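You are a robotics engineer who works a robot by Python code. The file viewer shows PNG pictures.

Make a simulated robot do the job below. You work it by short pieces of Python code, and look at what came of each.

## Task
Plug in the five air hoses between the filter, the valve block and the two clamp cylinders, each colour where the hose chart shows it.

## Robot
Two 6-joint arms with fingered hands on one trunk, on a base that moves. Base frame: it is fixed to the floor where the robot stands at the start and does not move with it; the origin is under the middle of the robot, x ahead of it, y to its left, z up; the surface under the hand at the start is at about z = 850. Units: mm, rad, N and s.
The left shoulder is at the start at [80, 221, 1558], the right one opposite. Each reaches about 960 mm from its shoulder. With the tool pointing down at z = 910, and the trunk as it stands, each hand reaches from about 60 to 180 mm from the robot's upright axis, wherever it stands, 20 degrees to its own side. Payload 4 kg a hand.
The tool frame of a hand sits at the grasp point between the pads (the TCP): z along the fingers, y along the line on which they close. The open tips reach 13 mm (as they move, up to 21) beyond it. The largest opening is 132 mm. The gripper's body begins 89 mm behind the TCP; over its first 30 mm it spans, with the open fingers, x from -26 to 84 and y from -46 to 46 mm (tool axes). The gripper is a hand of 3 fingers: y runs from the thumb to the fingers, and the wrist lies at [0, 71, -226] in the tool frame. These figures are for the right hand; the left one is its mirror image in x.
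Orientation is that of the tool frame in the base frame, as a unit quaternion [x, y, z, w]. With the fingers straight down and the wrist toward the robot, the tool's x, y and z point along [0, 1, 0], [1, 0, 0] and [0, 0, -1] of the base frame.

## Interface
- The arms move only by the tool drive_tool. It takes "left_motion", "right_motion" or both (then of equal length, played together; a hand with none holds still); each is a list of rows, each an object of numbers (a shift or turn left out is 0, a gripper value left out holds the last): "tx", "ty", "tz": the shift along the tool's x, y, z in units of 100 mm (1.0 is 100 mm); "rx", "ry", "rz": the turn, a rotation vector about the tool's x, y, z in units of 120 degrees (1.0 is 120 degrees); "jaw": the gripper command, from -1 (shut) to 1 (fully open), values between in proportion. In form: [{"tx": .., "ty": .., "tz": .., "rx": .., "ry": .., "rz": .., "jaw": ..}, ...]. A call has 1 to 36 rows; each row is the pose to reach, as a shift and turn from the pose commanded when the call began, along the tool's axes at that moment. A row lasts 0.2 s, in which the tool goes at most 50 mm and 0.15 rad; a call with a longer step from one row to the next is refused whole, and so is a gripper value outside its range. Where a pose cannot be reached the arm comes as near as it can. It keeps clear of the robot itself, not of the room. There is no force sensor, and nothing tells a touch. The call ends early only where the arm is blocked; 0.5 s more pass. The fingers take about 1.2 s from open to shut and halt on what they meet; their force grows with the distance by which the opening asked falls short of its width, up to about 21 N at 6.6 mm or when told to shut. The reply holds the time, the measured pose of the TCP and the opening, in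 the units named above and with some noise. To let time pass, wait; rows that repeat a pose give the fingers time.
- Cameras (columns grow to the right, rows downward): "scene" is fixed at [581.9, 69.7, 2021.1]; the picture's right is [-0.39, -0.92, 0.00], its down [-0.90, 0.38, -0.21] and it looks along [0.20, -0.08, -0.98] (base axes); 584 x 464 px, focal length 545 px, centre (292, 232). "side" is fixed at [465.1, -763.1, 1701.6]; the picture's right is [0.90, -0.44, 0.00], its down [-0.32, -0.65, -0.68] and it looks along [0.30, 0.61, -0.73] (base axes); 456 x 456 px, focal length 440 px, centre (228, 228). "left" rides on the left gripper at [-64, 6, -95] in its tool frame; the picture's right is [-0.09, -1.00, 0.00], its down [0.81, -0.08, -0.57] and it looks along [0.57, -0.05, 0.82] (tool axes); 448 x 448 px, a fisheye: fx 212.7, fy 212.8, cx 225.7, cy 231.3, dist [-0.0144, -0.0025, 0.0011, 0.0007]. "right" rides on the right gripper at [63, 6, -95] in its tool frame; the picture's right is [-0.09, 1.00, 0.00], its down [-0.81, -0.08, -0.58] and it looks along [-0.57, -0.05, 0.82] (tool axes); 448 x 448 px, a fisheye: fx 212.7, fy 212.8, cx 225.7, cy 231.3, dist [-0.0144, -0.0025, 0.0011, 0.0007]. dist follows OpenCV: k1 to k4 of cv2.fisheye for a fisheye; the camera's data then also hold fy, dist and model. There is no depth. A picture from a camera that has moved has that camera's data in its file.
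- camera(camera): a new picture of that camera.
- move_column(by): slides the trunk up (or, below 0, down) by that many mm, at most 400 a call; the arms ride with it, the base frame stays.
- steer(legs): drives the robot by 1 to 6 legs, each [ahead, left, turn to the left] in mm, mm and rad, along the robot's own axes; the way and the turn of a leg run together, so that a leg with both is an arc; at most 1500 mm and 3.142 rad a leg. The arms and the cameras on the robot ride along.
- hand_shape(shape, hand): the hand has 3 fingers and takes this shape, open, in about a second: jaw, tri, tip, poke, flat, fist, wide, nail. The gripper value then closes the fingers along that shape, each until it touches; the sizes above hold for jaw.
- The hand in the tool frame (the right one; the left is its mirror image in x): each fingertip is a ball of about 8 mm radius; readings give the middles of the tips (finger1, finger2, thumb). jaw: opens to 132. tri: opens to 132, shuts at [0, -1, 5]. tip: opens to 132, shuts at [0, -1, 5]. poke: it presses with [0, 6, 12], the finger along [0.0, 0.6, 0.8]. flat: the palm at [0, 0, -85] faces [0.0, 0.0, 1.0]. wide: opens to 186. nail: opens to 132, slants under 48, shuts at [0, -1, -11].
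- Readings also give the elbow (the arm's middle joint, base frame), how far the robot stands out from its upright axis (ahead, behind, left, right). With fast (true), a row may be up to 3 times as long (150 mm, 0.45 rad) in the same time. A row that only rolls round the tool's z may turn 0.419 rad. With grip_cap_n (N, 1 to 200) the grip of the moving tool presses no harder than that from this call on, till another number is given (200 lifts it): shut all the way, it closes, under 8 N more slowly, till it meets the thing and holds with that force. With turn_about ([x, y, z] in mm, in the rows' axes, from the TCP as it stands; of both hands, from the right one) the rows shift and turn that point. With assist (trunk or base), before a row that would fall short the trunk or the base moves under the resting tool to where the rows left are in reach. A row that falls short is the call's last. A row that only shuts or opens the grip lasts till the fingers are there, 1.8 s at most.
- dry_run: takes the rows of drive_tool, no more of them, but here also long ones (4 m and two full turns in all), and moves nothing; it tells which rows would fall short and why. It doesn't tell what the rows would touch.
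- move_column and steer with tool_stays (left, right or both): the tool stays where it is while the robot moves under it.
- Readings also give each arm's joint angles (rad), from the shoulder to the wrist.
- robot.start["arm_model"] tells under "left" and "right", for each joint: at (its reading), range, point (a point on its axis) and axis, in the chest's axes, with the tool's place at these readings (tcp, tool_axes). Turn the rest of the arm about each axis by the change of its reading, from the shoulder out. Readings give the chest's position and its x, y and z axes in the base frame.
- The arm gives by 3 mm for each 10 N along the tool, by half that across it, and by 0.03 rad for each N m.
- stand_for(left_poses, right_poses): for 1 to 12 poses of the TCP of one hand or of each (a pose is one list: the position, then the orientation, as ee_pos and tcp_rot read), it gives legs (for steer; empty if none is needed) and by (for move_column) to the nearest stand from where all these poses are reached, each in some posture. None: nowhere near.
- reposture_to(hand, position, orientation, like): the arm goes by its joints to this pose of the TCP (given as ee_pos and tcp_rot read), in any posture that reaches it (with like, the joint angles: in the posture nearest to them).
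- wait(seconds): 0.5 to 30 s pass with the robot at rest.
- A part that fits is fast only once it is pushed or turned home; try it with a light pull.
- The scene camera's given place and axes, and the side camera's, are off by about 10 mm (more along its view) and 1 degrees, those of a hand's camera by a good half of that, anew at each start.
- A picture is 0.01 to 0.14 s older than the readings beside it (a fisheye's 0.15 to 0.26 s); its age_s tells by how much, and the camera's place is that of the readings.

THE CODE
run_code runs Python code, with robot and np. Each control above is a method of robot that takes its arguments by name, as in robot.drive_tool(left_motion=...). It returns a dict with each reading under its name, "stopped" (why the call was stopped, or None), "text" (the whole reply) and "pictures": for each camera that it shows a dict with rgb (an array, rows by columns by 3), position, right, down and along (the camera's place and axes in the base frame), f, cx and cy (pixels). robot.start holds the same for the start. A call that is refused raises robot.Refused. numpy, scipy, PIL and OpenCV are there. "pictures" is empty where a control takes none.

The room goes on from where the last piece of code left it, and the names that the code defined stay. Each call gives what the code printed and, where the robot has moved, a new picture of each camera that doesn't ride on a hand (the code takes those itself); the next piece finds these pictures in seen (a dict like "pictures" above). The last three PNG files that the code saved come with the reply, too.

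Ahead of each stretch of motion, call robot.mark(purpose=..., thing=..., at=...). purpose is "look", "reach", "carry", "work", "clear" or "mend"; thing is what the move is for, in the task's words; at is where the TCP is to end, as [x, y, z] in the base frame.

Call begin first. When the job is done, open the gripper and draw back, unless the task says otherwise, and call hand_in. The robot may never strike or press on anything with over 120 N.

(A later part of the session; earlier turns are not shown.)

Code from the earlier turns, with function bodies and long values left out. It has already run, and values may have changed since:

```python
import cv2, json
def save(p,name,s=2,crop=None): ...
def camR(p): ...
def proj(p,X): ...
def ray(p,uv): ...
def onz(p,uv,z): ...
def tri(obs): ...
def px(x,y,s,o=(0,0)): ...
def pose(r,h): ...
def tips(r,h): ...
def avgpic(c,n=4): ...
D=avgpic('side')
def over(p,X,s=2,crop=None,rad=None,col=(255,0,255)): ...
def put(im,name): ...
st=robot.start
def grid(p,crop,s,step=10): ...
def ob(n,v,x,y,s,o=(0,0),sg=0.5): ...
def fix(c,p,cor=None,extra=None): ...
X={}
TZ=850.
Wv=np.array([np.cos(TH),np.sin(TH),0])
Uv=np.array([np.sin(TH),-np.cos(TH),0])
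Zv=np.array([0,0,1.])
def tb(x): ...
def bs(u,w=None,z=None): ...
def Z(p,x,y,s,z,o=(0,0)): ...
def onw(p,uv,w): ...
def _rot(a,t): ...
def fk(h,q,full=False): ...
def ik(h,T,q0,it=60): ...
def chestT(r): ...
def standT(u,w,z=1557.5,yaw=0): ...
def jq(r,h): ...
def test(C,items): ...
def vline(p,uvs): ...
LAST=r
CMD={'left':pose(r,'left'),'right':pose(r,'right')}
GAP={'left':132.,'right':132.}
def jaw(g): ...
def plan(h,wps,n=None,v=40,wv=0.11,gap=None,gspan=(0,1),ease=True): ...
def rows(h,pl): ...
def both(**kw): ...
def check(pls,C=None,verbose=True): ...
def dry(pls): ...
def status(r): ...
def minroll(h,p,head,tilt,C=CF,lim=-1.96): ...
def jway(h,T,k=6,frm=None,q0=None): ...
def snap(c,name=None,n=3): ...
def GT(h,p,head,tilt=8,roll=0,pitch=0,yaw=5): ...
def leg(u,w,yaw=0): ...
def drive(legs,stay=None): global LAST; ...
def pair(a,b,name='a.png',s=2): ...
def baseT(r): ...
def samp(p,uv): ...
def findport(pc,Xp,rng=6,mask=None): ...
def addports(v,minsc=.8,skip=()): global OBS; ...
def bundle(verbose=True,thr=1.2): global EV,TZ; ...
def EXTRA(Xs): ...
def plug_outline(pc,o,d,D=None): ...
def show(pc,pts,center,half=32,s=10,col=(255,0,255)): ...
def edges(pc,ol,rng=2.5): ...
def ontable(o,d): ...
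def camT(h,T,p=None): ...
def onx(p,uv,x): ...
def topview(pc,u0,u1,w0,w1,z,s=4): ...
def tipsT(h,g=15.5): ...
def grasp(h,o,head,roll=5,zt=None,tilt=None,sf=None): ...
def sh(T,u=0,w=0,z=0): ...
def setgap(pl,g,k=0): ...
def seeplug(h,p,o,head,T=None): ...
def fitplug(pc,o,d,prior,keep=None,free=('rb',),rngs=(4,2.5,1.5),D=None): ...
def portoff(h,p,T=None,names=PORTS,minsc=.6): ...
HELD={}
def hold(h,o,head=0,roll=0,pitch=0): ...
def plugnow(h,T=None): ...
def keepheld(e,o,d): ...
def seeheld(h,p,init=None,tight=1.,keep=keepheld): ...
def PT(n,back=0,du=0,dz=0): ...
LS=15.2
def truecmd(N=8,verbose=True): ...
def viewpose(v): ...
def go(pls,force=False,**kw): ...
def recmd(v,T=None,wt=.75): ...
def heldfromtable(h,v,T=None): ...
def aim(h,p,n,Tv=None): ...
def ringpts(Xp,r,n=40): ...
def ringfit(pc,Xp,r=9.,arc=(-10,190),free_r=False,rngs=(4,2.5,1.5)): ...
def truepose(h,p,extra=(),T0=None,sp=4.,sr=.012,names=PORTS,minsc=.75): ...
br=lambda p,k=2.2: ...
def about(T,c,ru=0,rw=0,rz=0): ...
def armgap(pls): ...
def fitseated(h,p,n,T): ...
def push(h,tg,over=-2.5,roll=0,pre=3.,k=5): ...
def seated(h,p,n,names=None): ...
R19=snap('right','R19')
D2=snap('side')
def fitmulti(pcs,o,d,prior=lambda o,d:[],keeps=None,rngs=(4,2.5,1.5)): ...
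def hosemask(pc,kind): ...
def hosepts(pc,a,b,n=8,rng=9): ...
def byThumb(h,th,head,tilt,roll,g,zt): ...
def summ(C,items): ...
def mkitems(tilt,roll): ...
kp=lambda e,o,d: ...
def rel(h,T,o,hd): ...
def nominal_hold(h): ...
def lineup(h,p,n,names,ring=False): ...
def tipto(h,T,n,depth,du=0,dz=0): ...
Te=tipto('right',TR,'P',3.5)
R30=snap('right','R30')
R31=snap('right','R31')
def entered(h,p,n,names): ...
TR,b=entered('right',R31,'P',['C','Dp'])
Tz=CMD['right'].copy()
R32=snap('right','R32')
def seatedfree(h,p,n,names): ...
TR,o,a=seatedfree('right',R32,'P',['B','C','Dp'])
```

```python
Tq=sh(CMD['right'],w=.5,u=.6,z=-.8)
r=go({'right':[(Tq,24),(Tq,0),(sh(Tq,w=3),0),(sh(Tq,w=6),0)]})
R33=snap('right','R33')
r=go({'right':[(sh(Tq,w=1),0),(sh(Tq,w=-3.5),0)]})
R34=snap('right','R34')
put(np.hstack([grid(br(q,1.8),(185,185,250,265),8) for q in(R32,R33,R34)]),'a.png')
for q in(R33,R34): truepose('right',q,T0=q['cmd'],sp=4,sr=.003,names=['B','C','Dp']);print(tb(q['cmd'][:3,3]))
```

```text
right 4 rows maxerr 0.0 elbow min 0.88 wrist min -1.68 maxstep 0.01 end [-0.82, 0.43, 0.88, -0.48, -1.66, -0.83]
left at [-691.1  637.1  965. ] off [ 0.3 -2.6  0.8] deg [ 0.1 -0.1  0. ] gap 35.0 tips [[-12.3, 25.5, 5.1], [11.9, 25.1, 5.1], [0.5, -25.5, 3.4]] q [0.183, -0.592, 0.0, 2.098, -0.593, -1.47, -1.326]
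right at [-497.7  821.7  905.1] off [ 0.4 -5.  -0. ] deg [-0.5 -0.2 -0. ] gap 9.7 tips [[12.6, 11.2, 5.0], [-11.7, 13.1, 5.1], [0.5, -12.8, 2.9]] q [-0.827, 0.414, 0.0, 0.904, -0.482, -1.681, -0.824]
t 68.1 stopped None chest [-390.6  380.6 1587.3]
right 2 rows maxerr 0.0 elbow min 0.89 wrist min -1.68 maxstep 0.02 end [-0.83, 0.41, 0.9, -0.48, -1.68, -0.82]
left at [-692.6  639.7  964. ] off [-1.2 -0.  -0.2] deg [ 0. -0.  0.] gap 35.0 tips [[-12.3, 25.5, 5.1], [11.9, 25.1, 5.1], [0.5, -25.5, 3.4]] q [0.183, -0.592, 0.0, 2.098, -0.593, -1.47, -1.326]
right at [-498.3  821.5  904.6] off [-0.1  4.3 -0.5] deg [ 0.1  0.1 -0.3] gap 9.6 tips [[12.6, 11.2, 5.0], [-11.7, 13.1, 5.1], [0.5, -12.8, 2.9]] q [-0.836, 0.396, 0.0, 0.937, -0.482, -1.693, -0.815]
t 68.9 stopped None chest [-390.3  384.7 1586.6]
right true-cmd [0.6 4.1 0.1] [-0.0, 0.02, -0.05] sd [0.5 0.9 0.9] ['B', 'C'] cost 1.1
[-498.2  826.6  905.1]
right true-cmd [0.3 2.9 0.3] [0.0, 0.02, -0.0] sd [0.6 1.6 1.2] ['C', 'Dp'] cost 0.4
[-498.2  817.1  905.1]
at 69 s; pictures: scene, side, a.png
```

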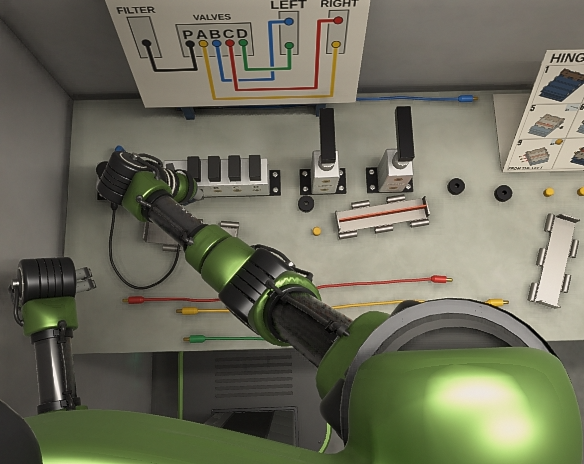

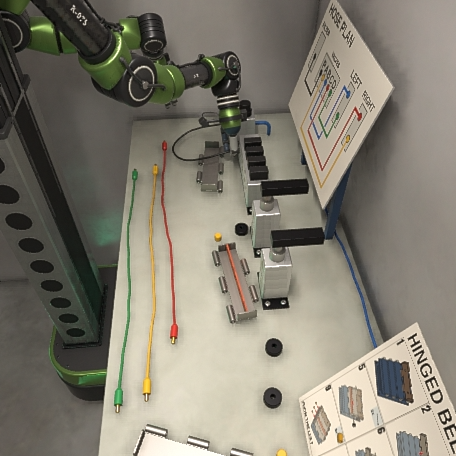

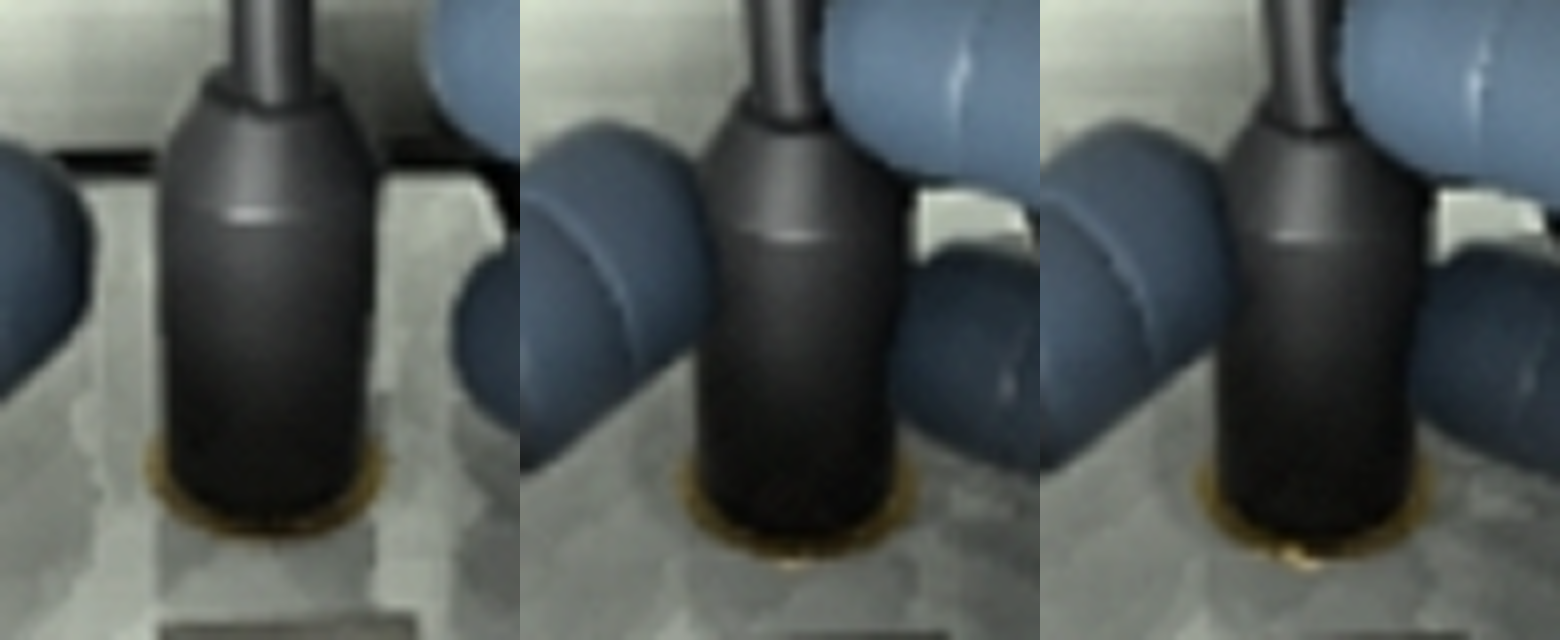

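```python
SF=12.
def gripair(h,o,head=0,roll=0,sf=None):
    T=grasp(h,o,head,roll,zt=0,sf=sf);t=tipsT(h)@T[:3,:3].T+T[:3,3];T[2,3]+=o[2]-(t[2,2]*2+t[0,2]+t[1,2])/4;return T
robot.mark(purpose='clear',thing='black hose',at=bs(160,591,905).round().tolist())
r=go({'right':[(sh(Tq,w=.5),0),(sh(Tq,w=.5),30)]},quiet=True)
gF=gripair('left',PT('F',6),0,0,12.5)
hovR=GT('right',(160,590,900),-90,3,8,0,4)
Tq2=CMD['right']
wr=[sh(Tq2,w=-5,z=26),GT('right',(-400,760,960),-12,3,14,0,4),GT('right',(-150,670,965),-50,3,22,0,4),GT('right',(80,605,940),-82,3,14,0,4),hovR]
plr=plan('right',wr,v=44,wv=.11);n=len(plr)
wl=[GT('left',(-660,740,955),10,3,4,0,4),sh(gF,w=-8,z=32),sh(gF,z=14)]
pll=[(CMD['left'],GAP['left'])]*4+plan('left',wl,n=n-4)
pls={'left':setgap(pll,28,5),'right':setgap(plr,26,4)}
check(pls);print(armgap(pls))
robot.mark(purpose='mend',thing='black hose',at=gF[:3,3].round().tolist())
r=go(pls)
L35=snap('left','L35');R35=snap('right','R35')
TL,o,a=seatedfree('left',L35,'F',['A','B','C']);put(a,'b.png');pair(L35,R35)
```

```text
right 2 rows maxerr 0.0 elbow min 0.91 wrist min -1.68 maxstep 0.00 end [-0.83, 0.41, 0.91, -0.48, -1.68, -0.82]
left 19 rows maxerr 0.0 elbow min 1.59 wrist min -1.62 maxstep 0.06 end [-0.14, -0.09, 1.59, -0.7, -1.52, -1.45]
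right 19 rows maxerr 0.0 elbow min 1.01 wrist min -1.93 maxstep 0.27 end [1.08, -0.05, 1.5, -0.53, -1.65, -1.11]
[70, 70, 89, 115, 141, 168, 202, 238, 276, 314, 316, 288, 269, 264, 273, 292, 318, 343, 354]
left 19 rows maxerr 0.0 elbow min 1.59 wrist min -1.62 maxstep 0.06 end [-0.14, -0.09, 1.59, -0.7, -1.52, -1.45]
right 19 rows maxerr 0.0 elbow min 1.01 wrist min -1.93 maxstep 0.27 end [1.08, -0.05, 1.5, -0.53, -1.65, -1.11]
right hand would fall short: row 12, 13, 14, 15, 16, 17, 18, 19 (row 12: the arm would meet the robot's body; short by 30.0 mm and 0.07 rad; another posture of the arm reaches the last pose; with assist the robot looks for a place from which the rows are in reach)
left fingertips at the last pose, as now bent (base frame): [[971.0, 273.0, 919.0], [993.0, 263.0, 920.0], [1004.0, 314.0, 921.0]]
right fingertips at the last pose, as now bent (base frame): [[515.0, -362.0, 897.0], [508.0, -385.0, 899.0], [467.0, -359.0, 892.0]]
Traceback (most recent call last):
  File "code65", line 17, in <module>
    r=go(pls)
  File "code32", line 7, in go
    if 'every row is in reach' not in t and not force: print(t);raise RuntimeError('not reachable')
                                                                ^^^^^^^^^^^^^^^^^^^^^^^^^^^^^^^^^^^
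RuntimeError: not reachable
at 70 s; pictures: scene, side
```

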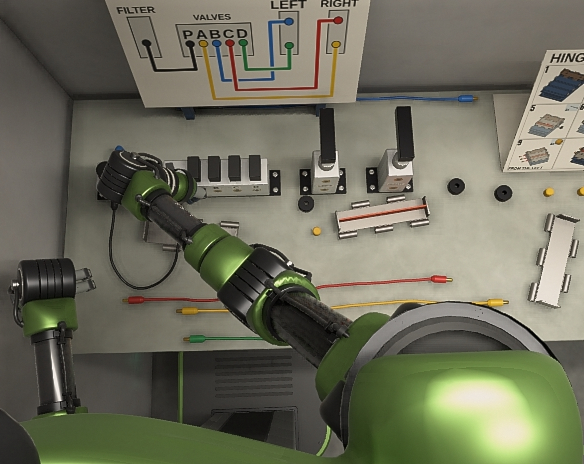

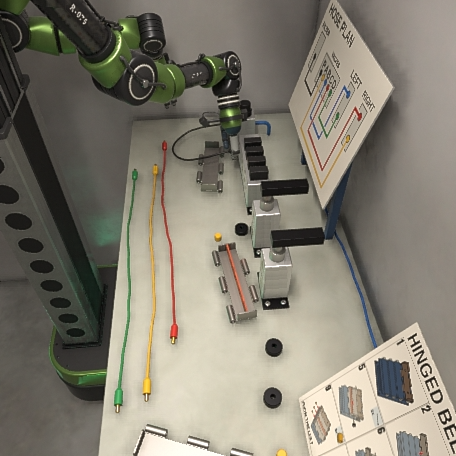

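```python
print(summ(standT(-320,288,1587),mkitems(3,3)[:-2]))
hovR=GT('right',(160-70,590+88,920),-90,3,11,0,4)
wr=[sh(Tq2,w=-5,z=26),GT('right',(-400,770,945),-12,3,10,0,4),GT('right',(-170,745,935),-45,3,12,0,4),GT('right',(10,705,930),-78,3,15,0,4),hovR]
plr=plan('right',wr,v=44,wv=.11);n=len(plr)
pll=[(CMD['left'],GAP['left'])]*4+plan('left',wl,n=n-4)
pls={'left':setgap(pll,28,5),'right':setgap(plr,26,4)}
print(armgap(pls))
r=go(pls)
L35=snap('left','L35');R35=snap('right','R35')
TL,o,a=seatedfree('left',L35,'F',['A','B','C']);put(a,'b.png');pair(L35,R35)
```

```text
rL:-1.96 yL:-1.98 gL:-1.95 rR:-1.89 yR:-1.75 gR:-1.69 A:1.11 C:0.94 D:0.80 P:E55 LL:1.04 RL:1.17
[70, 71, 89, 114, 141, 169, 200, 234, 267, 297, 324, 332, 326, 322, 320, 326, 335, 340]
left 18 rows maxerr 0.0 elbow min 1.59 wrist min -1.62 maxstep 0.06 end [-0.14, -0.09, 1.59, -0.7, -1.52, -1.45]
right 18 rows maxerr 0.0 elbow min 1.01 wrist min -1.95 maxstep 0.24 end [0.79, -0.09, 1.6, -0.43, -1.81, -0.86]
left at [-633.7  814.7  925.7] off [ 1.4 -0.8  1. ] deg [-0.4  0.2  0.1] gap 27.4 tips [[-12.3, 21.7, 5.7], [12.3, 21.5, 4.9], [-0.4, -22.9, 3.0]] q [-0.14, -0.098, 0.0, 1.606, -0.705, -1.529, -1.449]
right at [ 90.6 675.9 919.4] off [ 0.6 -2.1 -0.6] deg [-0.1  0.3  0.2] gap 26.1 tips [[12.1, 21.1, 4.8], [-12.6, 21.7, 4.8], [-0.5, -22.2, 3.7]] q [0.794, -0.098, 0.0, 1.616, -0.428, -1.81, -0.874]
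t 74.9 stopped None chest [-388.   383.8 1587.1]
left true-cmd [ 1.7 -0.1 -0.1] [-0.01, 0.18, -0.25] sd [0.4 0.2 0.4] ['F', 'A', 'B'] cost 3.6
F front-port [ 0.1 -3.1 -0. ] dir deg [0.1 0.3] (25, 0.1, 7.48)
at 75 s; pictures: scene, side, b.png, a.png
```

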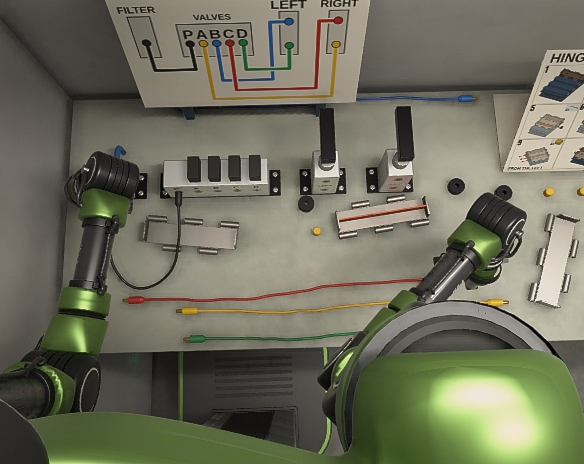

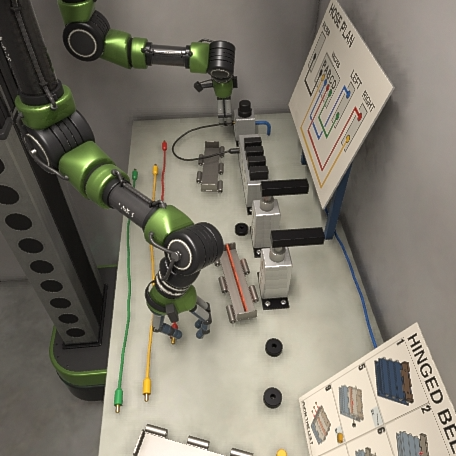

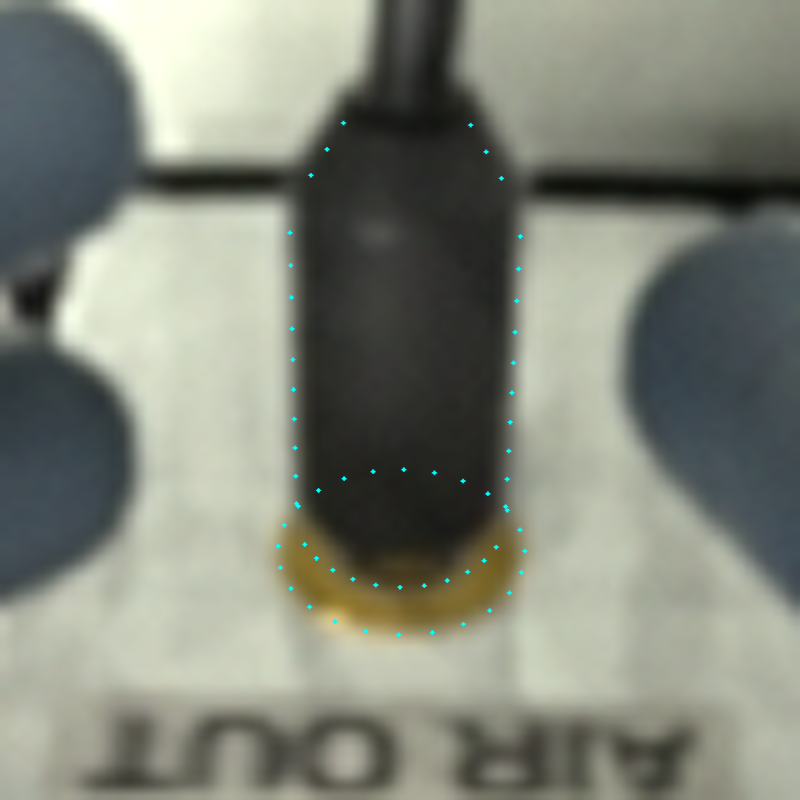

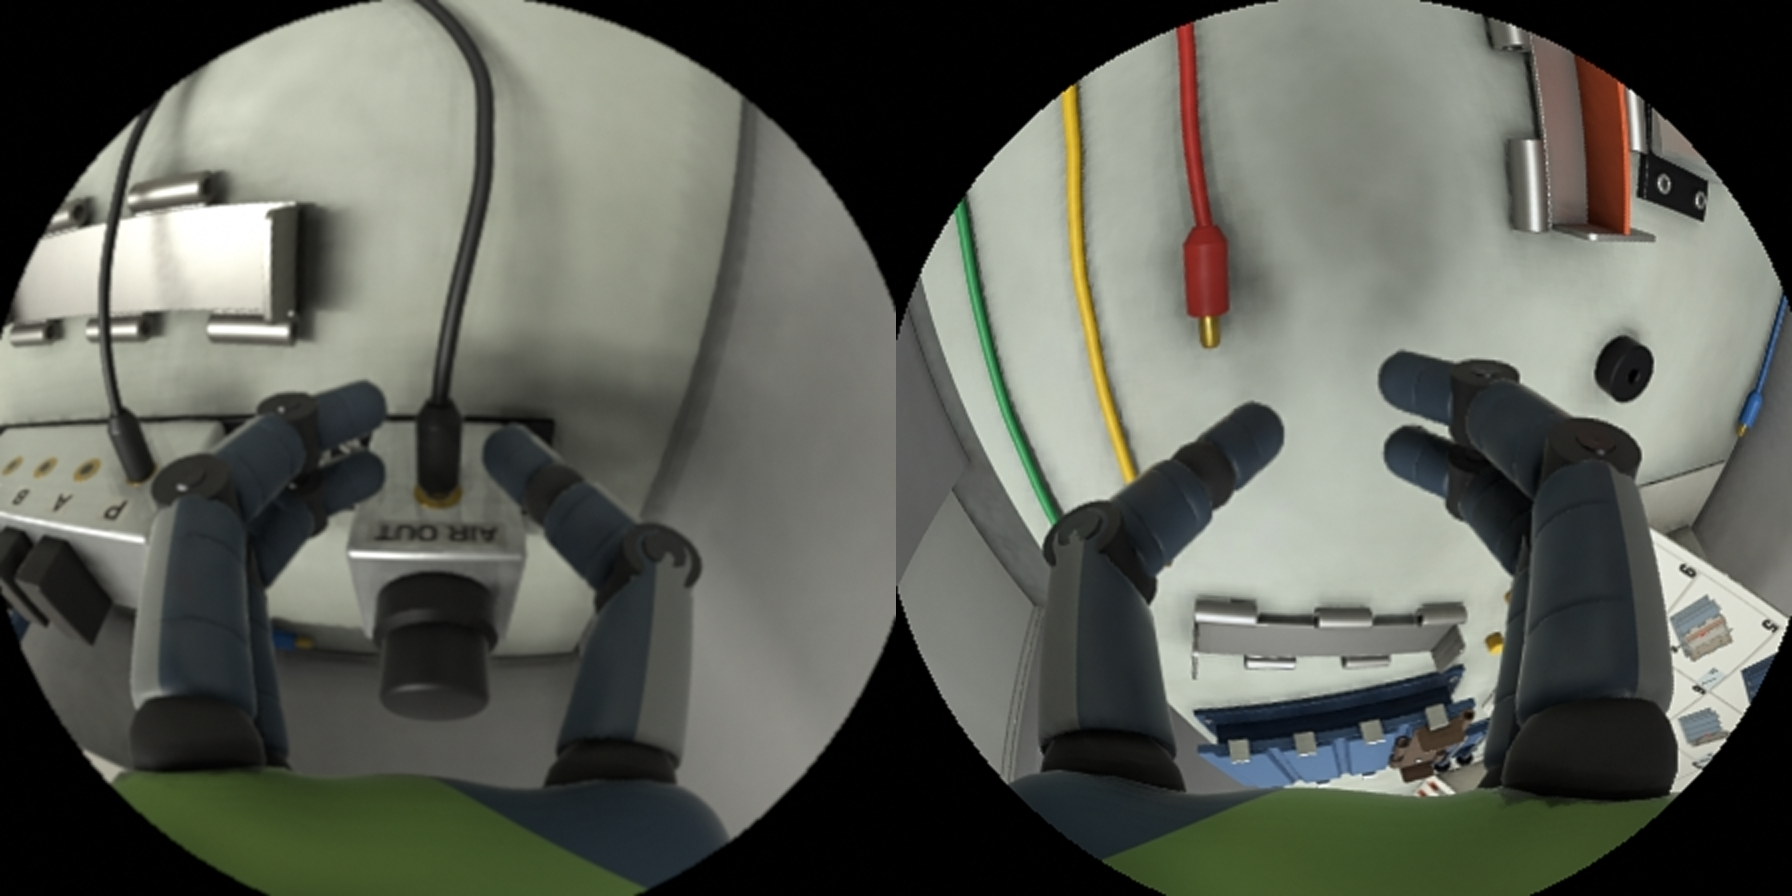

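```python
gF2=sh(gF,u=-1.3,z=-.5)
r=go({'left':[(sh(gF2,z=6),28),(gF2,28),(gF2,0),(gF2,0)]},quiet=True)
Ti=np.linalg.inv(sh(gF2,u=1.3));HELD['left']=(Ti[:3,:3]@(X['F']-Wv*6)+Ti[:3,3],Ti[:3,:3]@Wv)
L36=snap('left','L36')
r=go({'left':[(sh(gF2,w=w),0) for w in(4,8,11,14)]})
L37=snap('left','L37')
TL,a=entered('left',L37,'F',['A','B','C'])
put(np.hstack([grid(br(L36,1.8),(180,190,260,270),10),a]),'a.png')
```

```text
left 4 rows maxerr 0.0 elbow min 1.54 wrist min -1.50 maxstep 0.02 end [-0.13, -0.08, 1.54, -0.71, -1.48, -1.42]
left 4 rows maxerr 0.0 elbow min 1.50 wrist min -1.48 maxstep 0.01 end [-0.13, -0.04, 1.5, -0.71, -1.48, -1.42]
left at [-637.5  820.1  910. ] off [-1.  -9.4 -0.2] deg [-1.1  0.2  0.1] gap 9.4 tips [[-12.2, 8.0, 6.2], [12.1, 12.9, 5.2], [-0.2, -13.4, 3.2]] q [-0.129, -0.061, 0.0, 1.524, -0.705, -1.499, -1.436]
right at [ 89.6 675.  919.5] off [-0.4 -3.  -0.5] deg [0.1 0.1 0.1] gap 26.1 tips [[12.1, 21.1, 4.8], [-12.6, 21.7, 4.8], [-0.5, -22.2, 3.7]] q [0.791, -0.098, 0.0, 1.614, -0.426, -1.808, -0.873]
t 78.7 stopped None chest [-387.9  379.7 1586.3]
left true-cmd [ 0.8 -9.4  0.9] [-1.06, 0.29, -0.13] sd [0.4 0.2 0.5] ['F', 'A', 'B'] cost 1.4
  commanded depth 23.2; tip - port (as held before) [-0.5 13.7  0.1] finger gaps [29.6  5.8 16.2]
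at 79 s; pictures: scene, side, a.png
```

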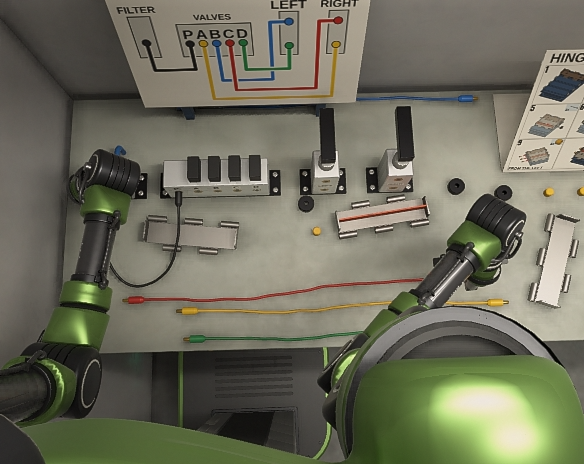

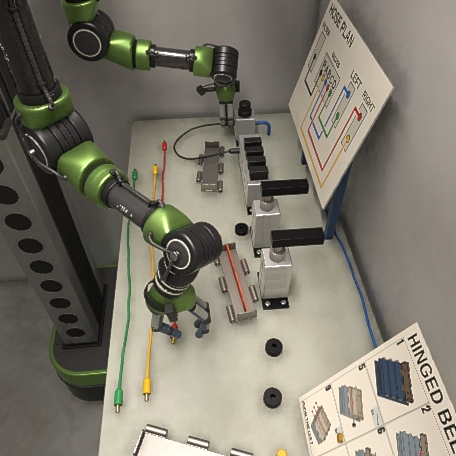

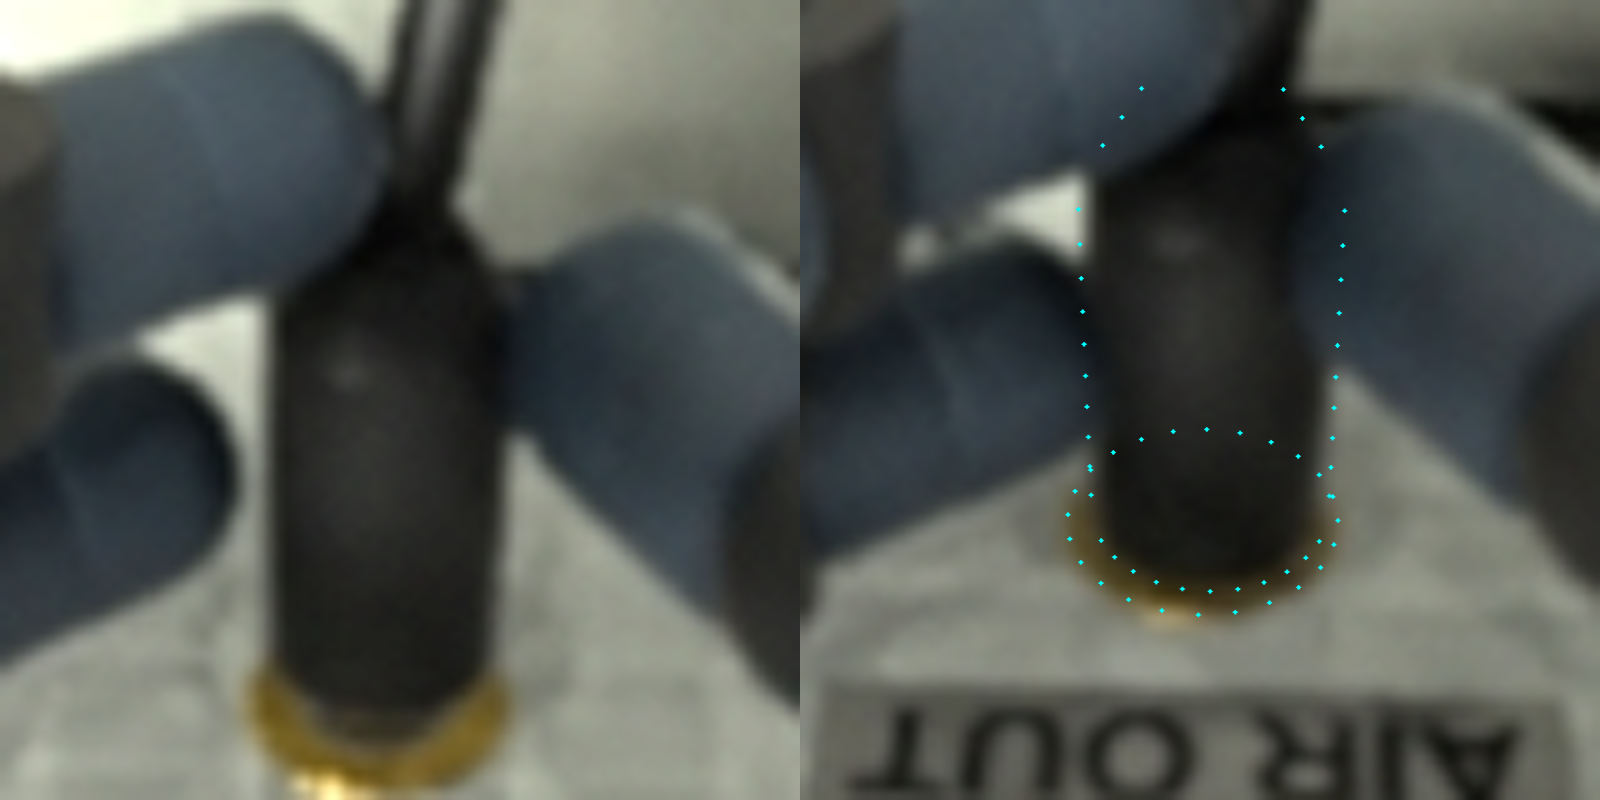

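```python
r=go({'left':[(sh(gF2,w=w),0) for w in(15.5,17)]})
L38=snap('left','L38')
TL,b=entered('left',L38,'F',['A','B','C'])
put(np.hstack([grid(br(q,2),(190,215,250,275),12) for q in(L37,L38)]),'a.png')
```

```text
left 2 rows maxerr 0.0 elbow min 1.48 wrist min -1.48 maxstep 0.00 end [-0.12, -0.03, 1.48, -0.71, -1.48, -1.43]
left at [-637.4  820.3  909.8] off [ -0.9 -12.3  -0.4] deg [-1.1  0.2  0.1] gap 9.5 tips [[-12.2, 8.0, 6.2], [12.1, 12.9, 5.2], [-0.2, -13.4, 3.2]] q [-0.129, -0.056, 0.0, 1.517, -0.705, -1.501, -1.436]
right at [ 89.5 674.6 918.3] off [-0.5 -3.4 -1.7] deg [0.1 0.1 0.1] gap 26.1 tips [[12.1, 21.1, 4.8], [-12.6, 21.7, 4.8], [-0.5, -22.2, 3.7]] q [0.791, -0.098, 0.0, 1.614, -0.426, -1.808, -0.873]
t 79.2 stopped None chest [-388.3  378.8 1586.1]
left true-cmd [  0.5 -11.8   0.4] [-1.06, 0.33, -0.15] sd [0.4 0.2 0.5] ['F', 'A', 'B'] cost 1.5
  commanded depth 26.2; tip - port (as held before) [-0.7 14.3 -0.3] finger gaps [29.   5.1 15.5]
at 79 s; pictures: scene, side, a.png
```

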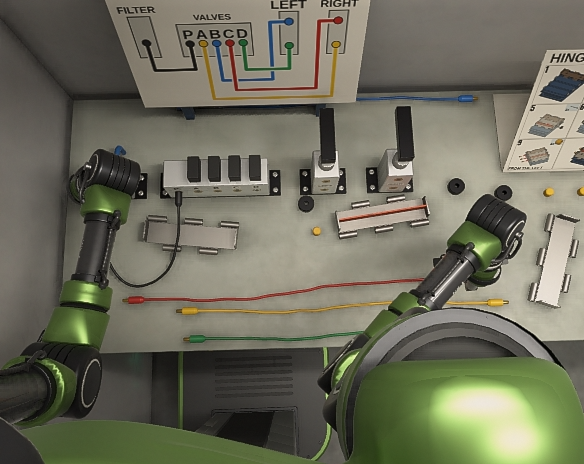

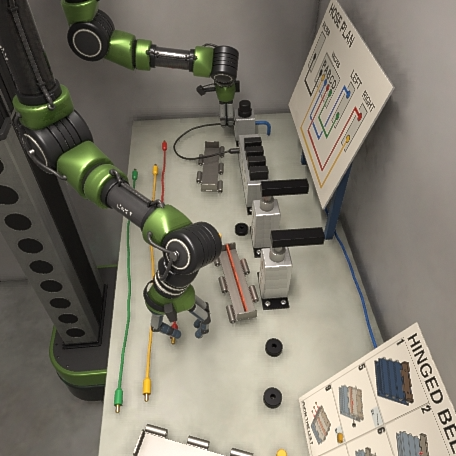

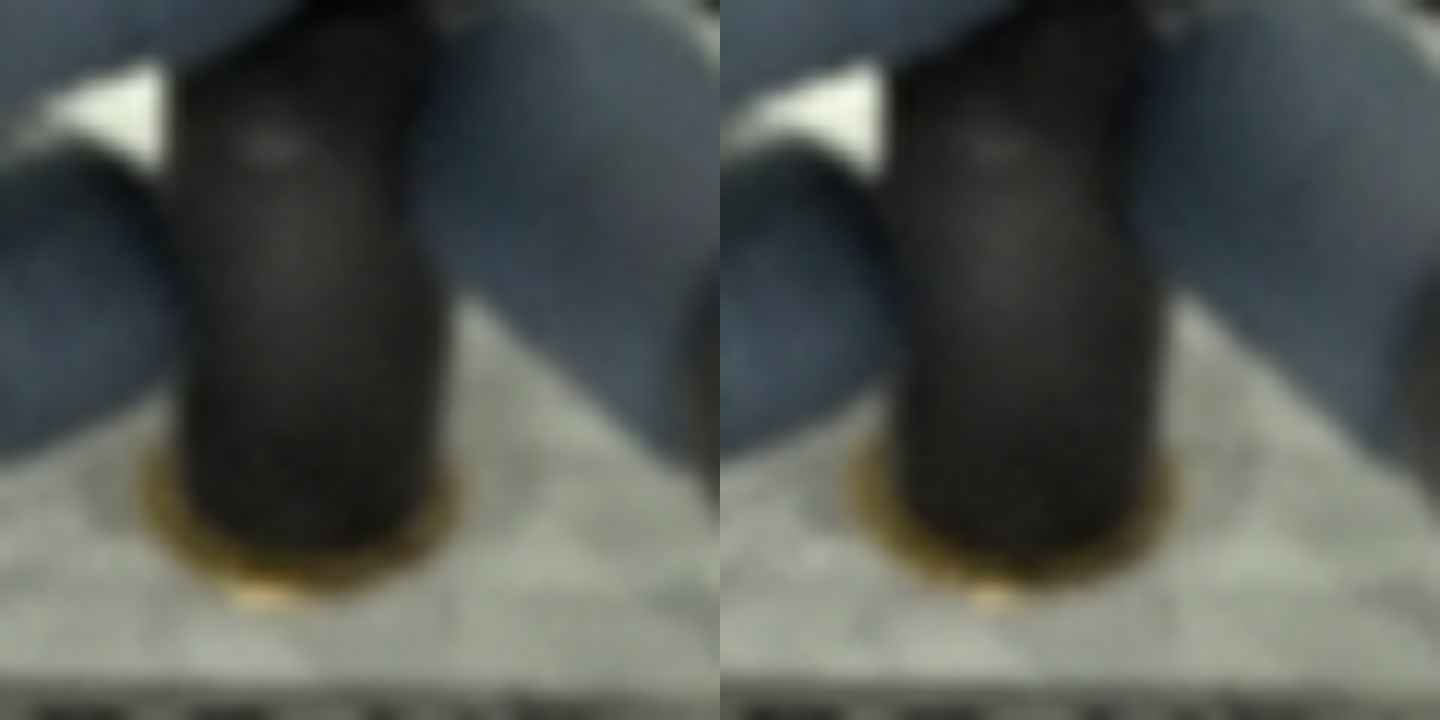

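```python
r=go({'left':[(sh(gF2,w=w,z=.3),0) for w in(10,4,1.5)]})
L39=snap('left','L39');TL,b=entered('left',L39,'F',['A','B','C'])
robot.mark(purpose='clear',thing='black hose',at=sh(gF2,w=4)[:3,3].round().tolist())
r=go({'left':[(sh(gF2,w=4,z=.3),0),(sh(gF2,w=4,z=.3),30)]},quiet=True)
L40=snap('left','L40');D3=snap('side')
put(np.hstack([grid(br(q,2),(185,195,255,275),8) for q in(L39,L40)]+[grid(D3,(205,100,265,180),8)]),'a.png')
```

```text
left 3 rows maxerr 0.0 elbow min 1.50 wrist min -1.48 maxstep 0.02 end [-0.13, -0.07, 1.52, -0.71, -1.48, -1.42]
left at [-634.7  819.7  911.2] off [1.7 2.6 0.7] deg [-0.1  0.1  0.1] gap 9.2 tips [[-12.2, 8.0, 6.2], [12.1, 12.9, 5.2], [-0.2, -13.4, 3.2]] q [-0.133, -0.084, 0.0, 1.552, -0.707, -1.492, -1.424]
right at [ 88.9 677.5 918.9] off [-1.1 -0.5 -1.1] deg [-0.   0.1  0.1] gap 26.1 tips [[12.1, 21.1, 4.8], [-12.6, 21.7, 4.8], [-0.5, -22.2, 3.7]] q [0.792, -0.099, 0.0, 1.618, -0.426, -1.808, -0.874]
t 80.3 stopped None chest [-388.   384.3 1586.6]
left true-cmd [1.3 2.3 0.8] [-0.11, 0.3, -0.15] sd [0.4 0.2 0.5] ['F', 'A', 'B'] cost 2.5
  commanded depth 10.7; tip - port (as held before) [ 0.1 13.   1. ] finger gaps [30.3  6.5 16.9]
left 2 rows maxerr 0.0 elbow min 1.53 wrist min -1.48 maxstep 0.00 end [-0.13, -0.07, 1.53, -0.71, -1.48, -1.42]
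at 82 s; pictures: scene, side, a.png
```

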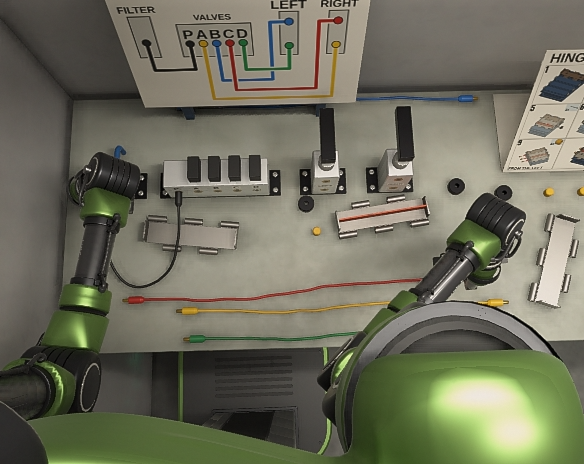

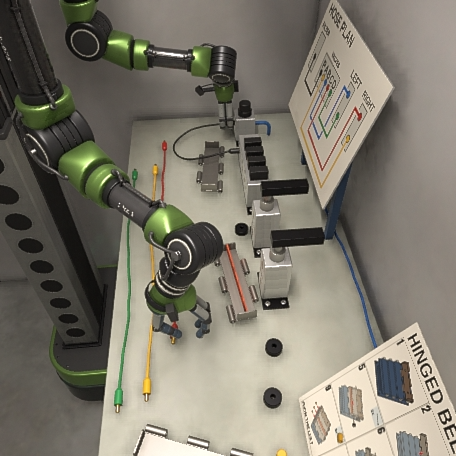

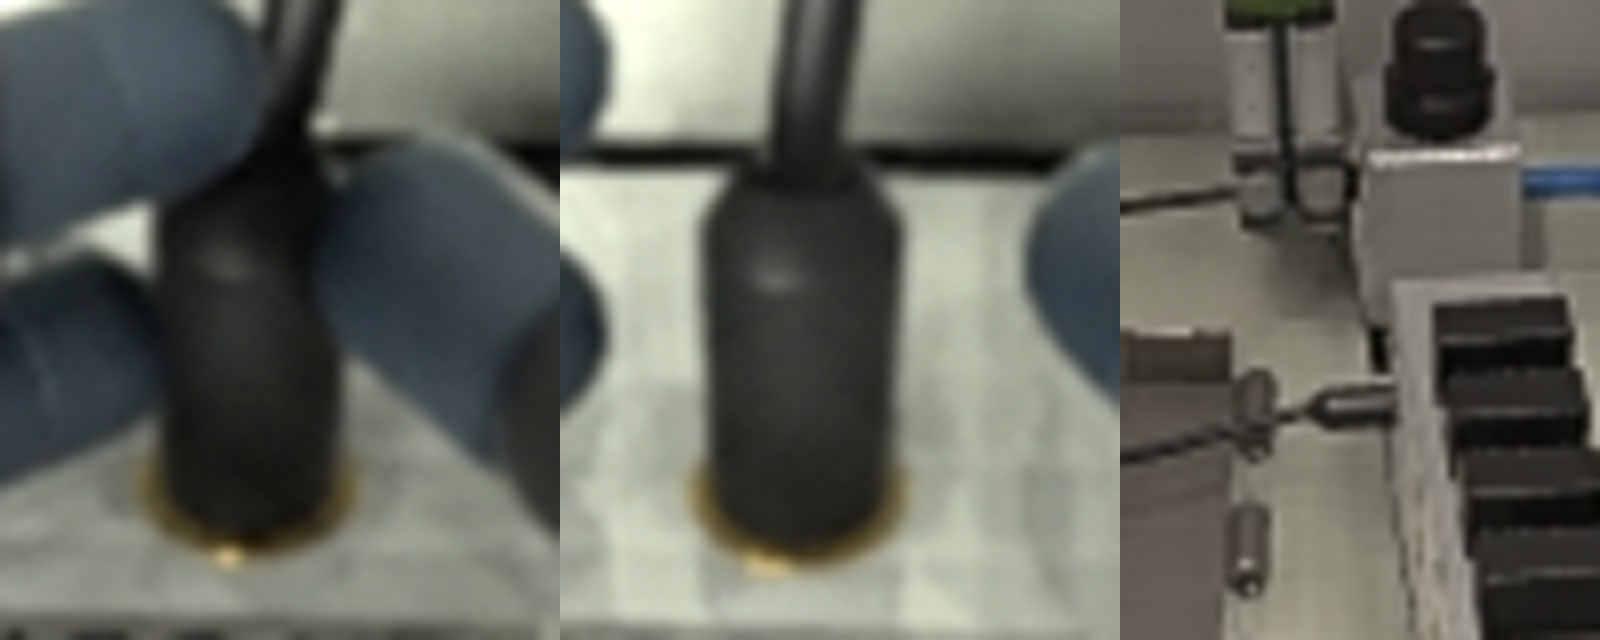

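```python
robot.mark(purpose='reach',thing='yellow hose',at=bs(-472,590,920).round().tolist())
T0=CMD['left'];hovL=GT('left',(-470-70,588+88,918),90,3,19,0,4)
wl=[sh(T0,w=-5,z=26),GT('left',(-610,760,945),28,3,12,0,4),GT('left',(-565,700,930),68,3,20,0,4),hovL]
r=go({'left':plan('left',wl,v=36,wv=.13)},quiet=True)
r=drive([leg(-320,288)])
CMD.update(truecmd())
L41=snap('left','L41');R41=snap('right','R41')
TL=truepose('left',L41,T0=CMD['left'],sp=1.,sr=.003,names=['A','B','C','Dp'])
oL,hL,a=seeplug('left',L41,(-494.8,592.5,859),90,TL);oR,hR,b=seeplug('right',R41,(186,591,859),-90)
put(np.hstack([a,b]),'b.png');pair(L41,R41)
put(topview(camT('left',TL,L41),-540,-410,550,660,TZ+3,6),'c.png')
```

```text
left 15 rows maxerr 0.0 elbow min 1.60 wrist min -1.85 maxstep 0.18 end [-0.39, -0.39, 1.86, 0.06, -1.84, 0.36]
left at [-470.3  589.2  918.4] off [-0.8 -2.2  0.4] deg [-0.3  0.1 -0. ] gap 30.1 tips [[-12.4, 22.4, 5.0], [12.1, 22.3, 6.1], [0.6, -23.7, 3.8]] q [-0.394, -0.4, 0.0, 1.869, 0.061, -1.845, 0.361]
right at [159.9 586.2 918.4] off [-0.5 -2.3 -1.6] deg [-0.2  0.1  0.1] gap 26.1 tips [[12.1, 21.1, 4.8], [-12.6, 21.7, 4.8], [-0.5, -22.2, 3.7]] q [0.791, -0.098, 0.0, 1.614, -0.426, -1.808, -0.873]
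t 87.9 stopped None chest [-319.9  296.8 1587. ]
base [-319.9  291.     0. ] yaw -0.23
left cmd diff [-0.33, -2.48, 0.5] [0.05, 0.08, 0.07] rms 0.22 tips [[-11.8, 23.0, 5.1], [12.2, 23.0, 6.0], [0.0, -24.1, 4.1]]
right cmd diff [0.14, -3.84, -1.29] [0.19, -0.04, 0.06] rms 0.24 tips [[11.8, 21.0, 5.0], [-12.2, 21.0, 5.0], [-0.0, -22.1, 4.3]]
left true-cmd [1.5 0.2 0.2] [0.03, -0.01, -0.19] sd [0.9 0.6 0.7] ['A', 'B'] cost 1.8
left plug [-496.   594.7  858.9] head 90.2 (46, 0.2, 7.25)
right plug [184.2 591.7 858.9] head -90.3 (46, 0.14, 7.86)
at 88 s; pictures: scene, side, b.png, a.png, c.png
```

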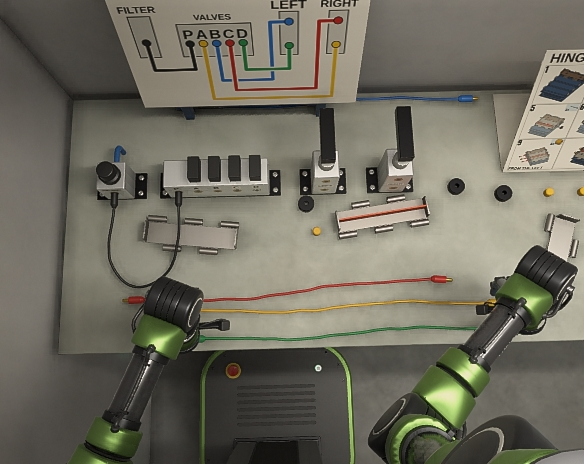

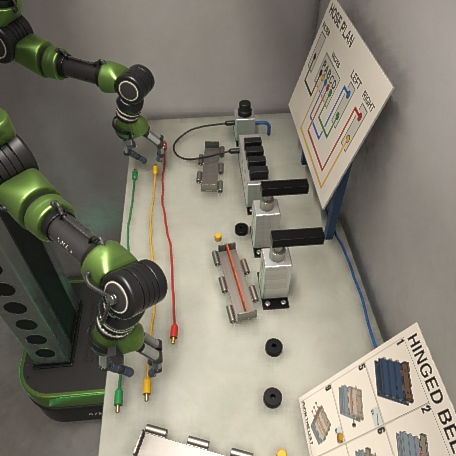

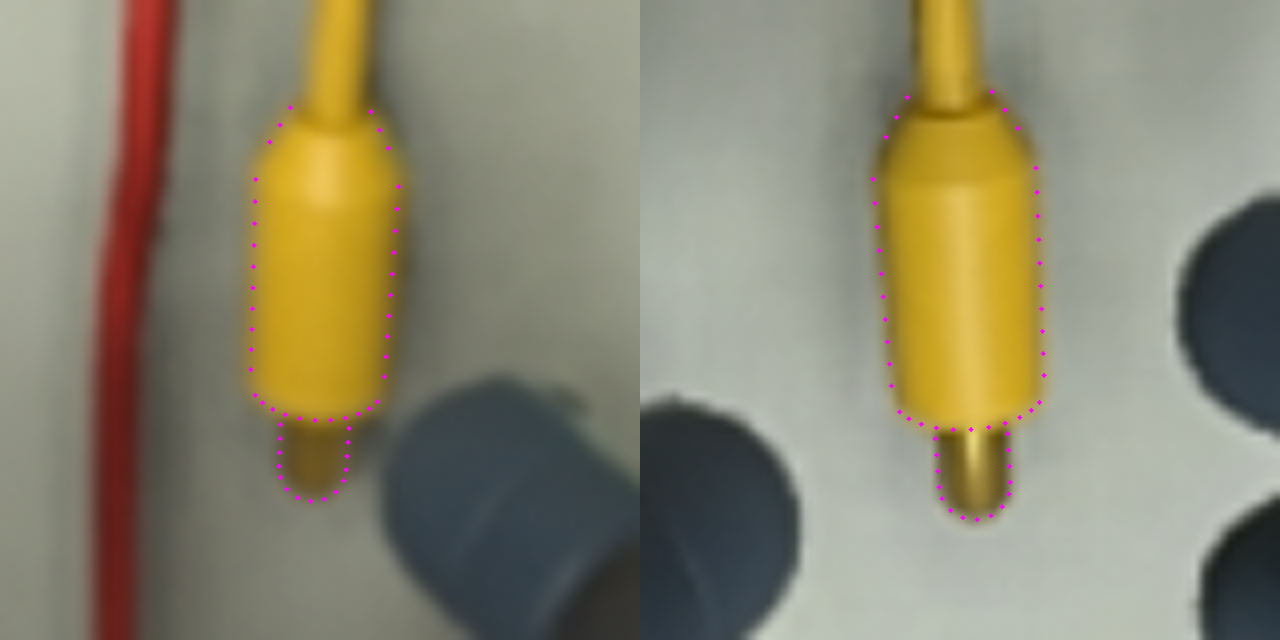

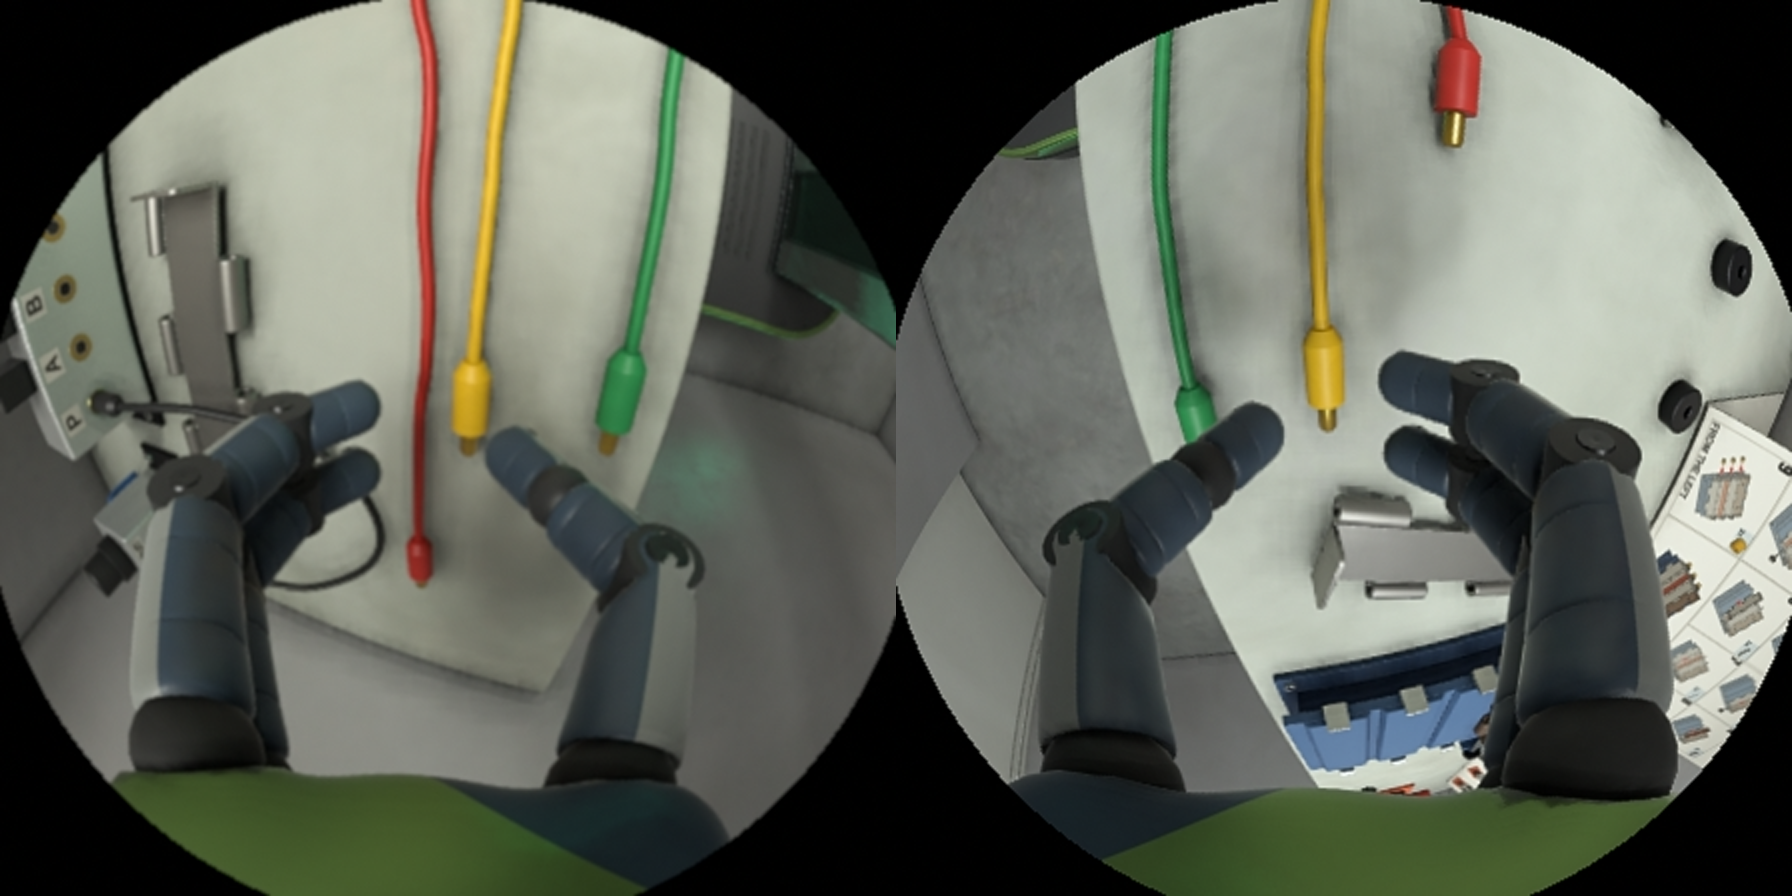

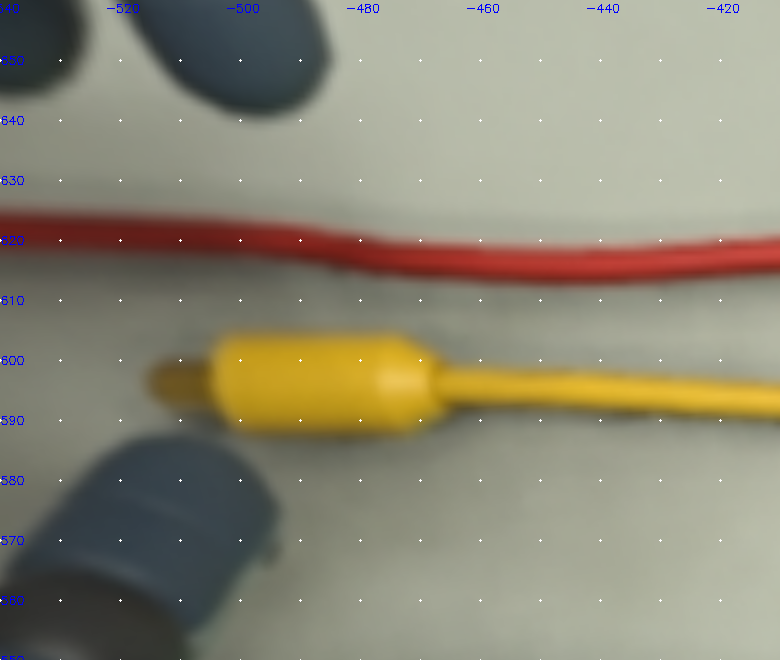

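```python
D4=snap('side');S4=snap('scene')
def toolshow(c,p,T,half=30,s=10):
    pc=fix(c,p);pts=[[x,0,z] for x in(-30,-40,-50,-60) for z in(-100,-120,-140,-160)]
    W=np.array(pts,float)@T[:3,:3].T+T[:3,3];cc=np.round(proj(pc,T[:3,:3]@[-30,0,-120]+T[:3,3])).astype(int);x0,y0=cc-half
    im=cv2.resize(pc['rgb'][y0:y0+2*half,x0:x0+2*half],None,fx=s,fy=s,interpolation=cv2.INTER_CUBIC)
    print(x0,y0);return im
put(np.hstack([toolshow('side',D,pose(st,'right')),toolshow('side',D2,R19['meas']),toolshow('side',D3,L40['meas']@np.diag([-1,1,1,1.]))]),'a.png')
```

```text
158 211
207 90
204 56
at 88 s; pictures: a.png
```

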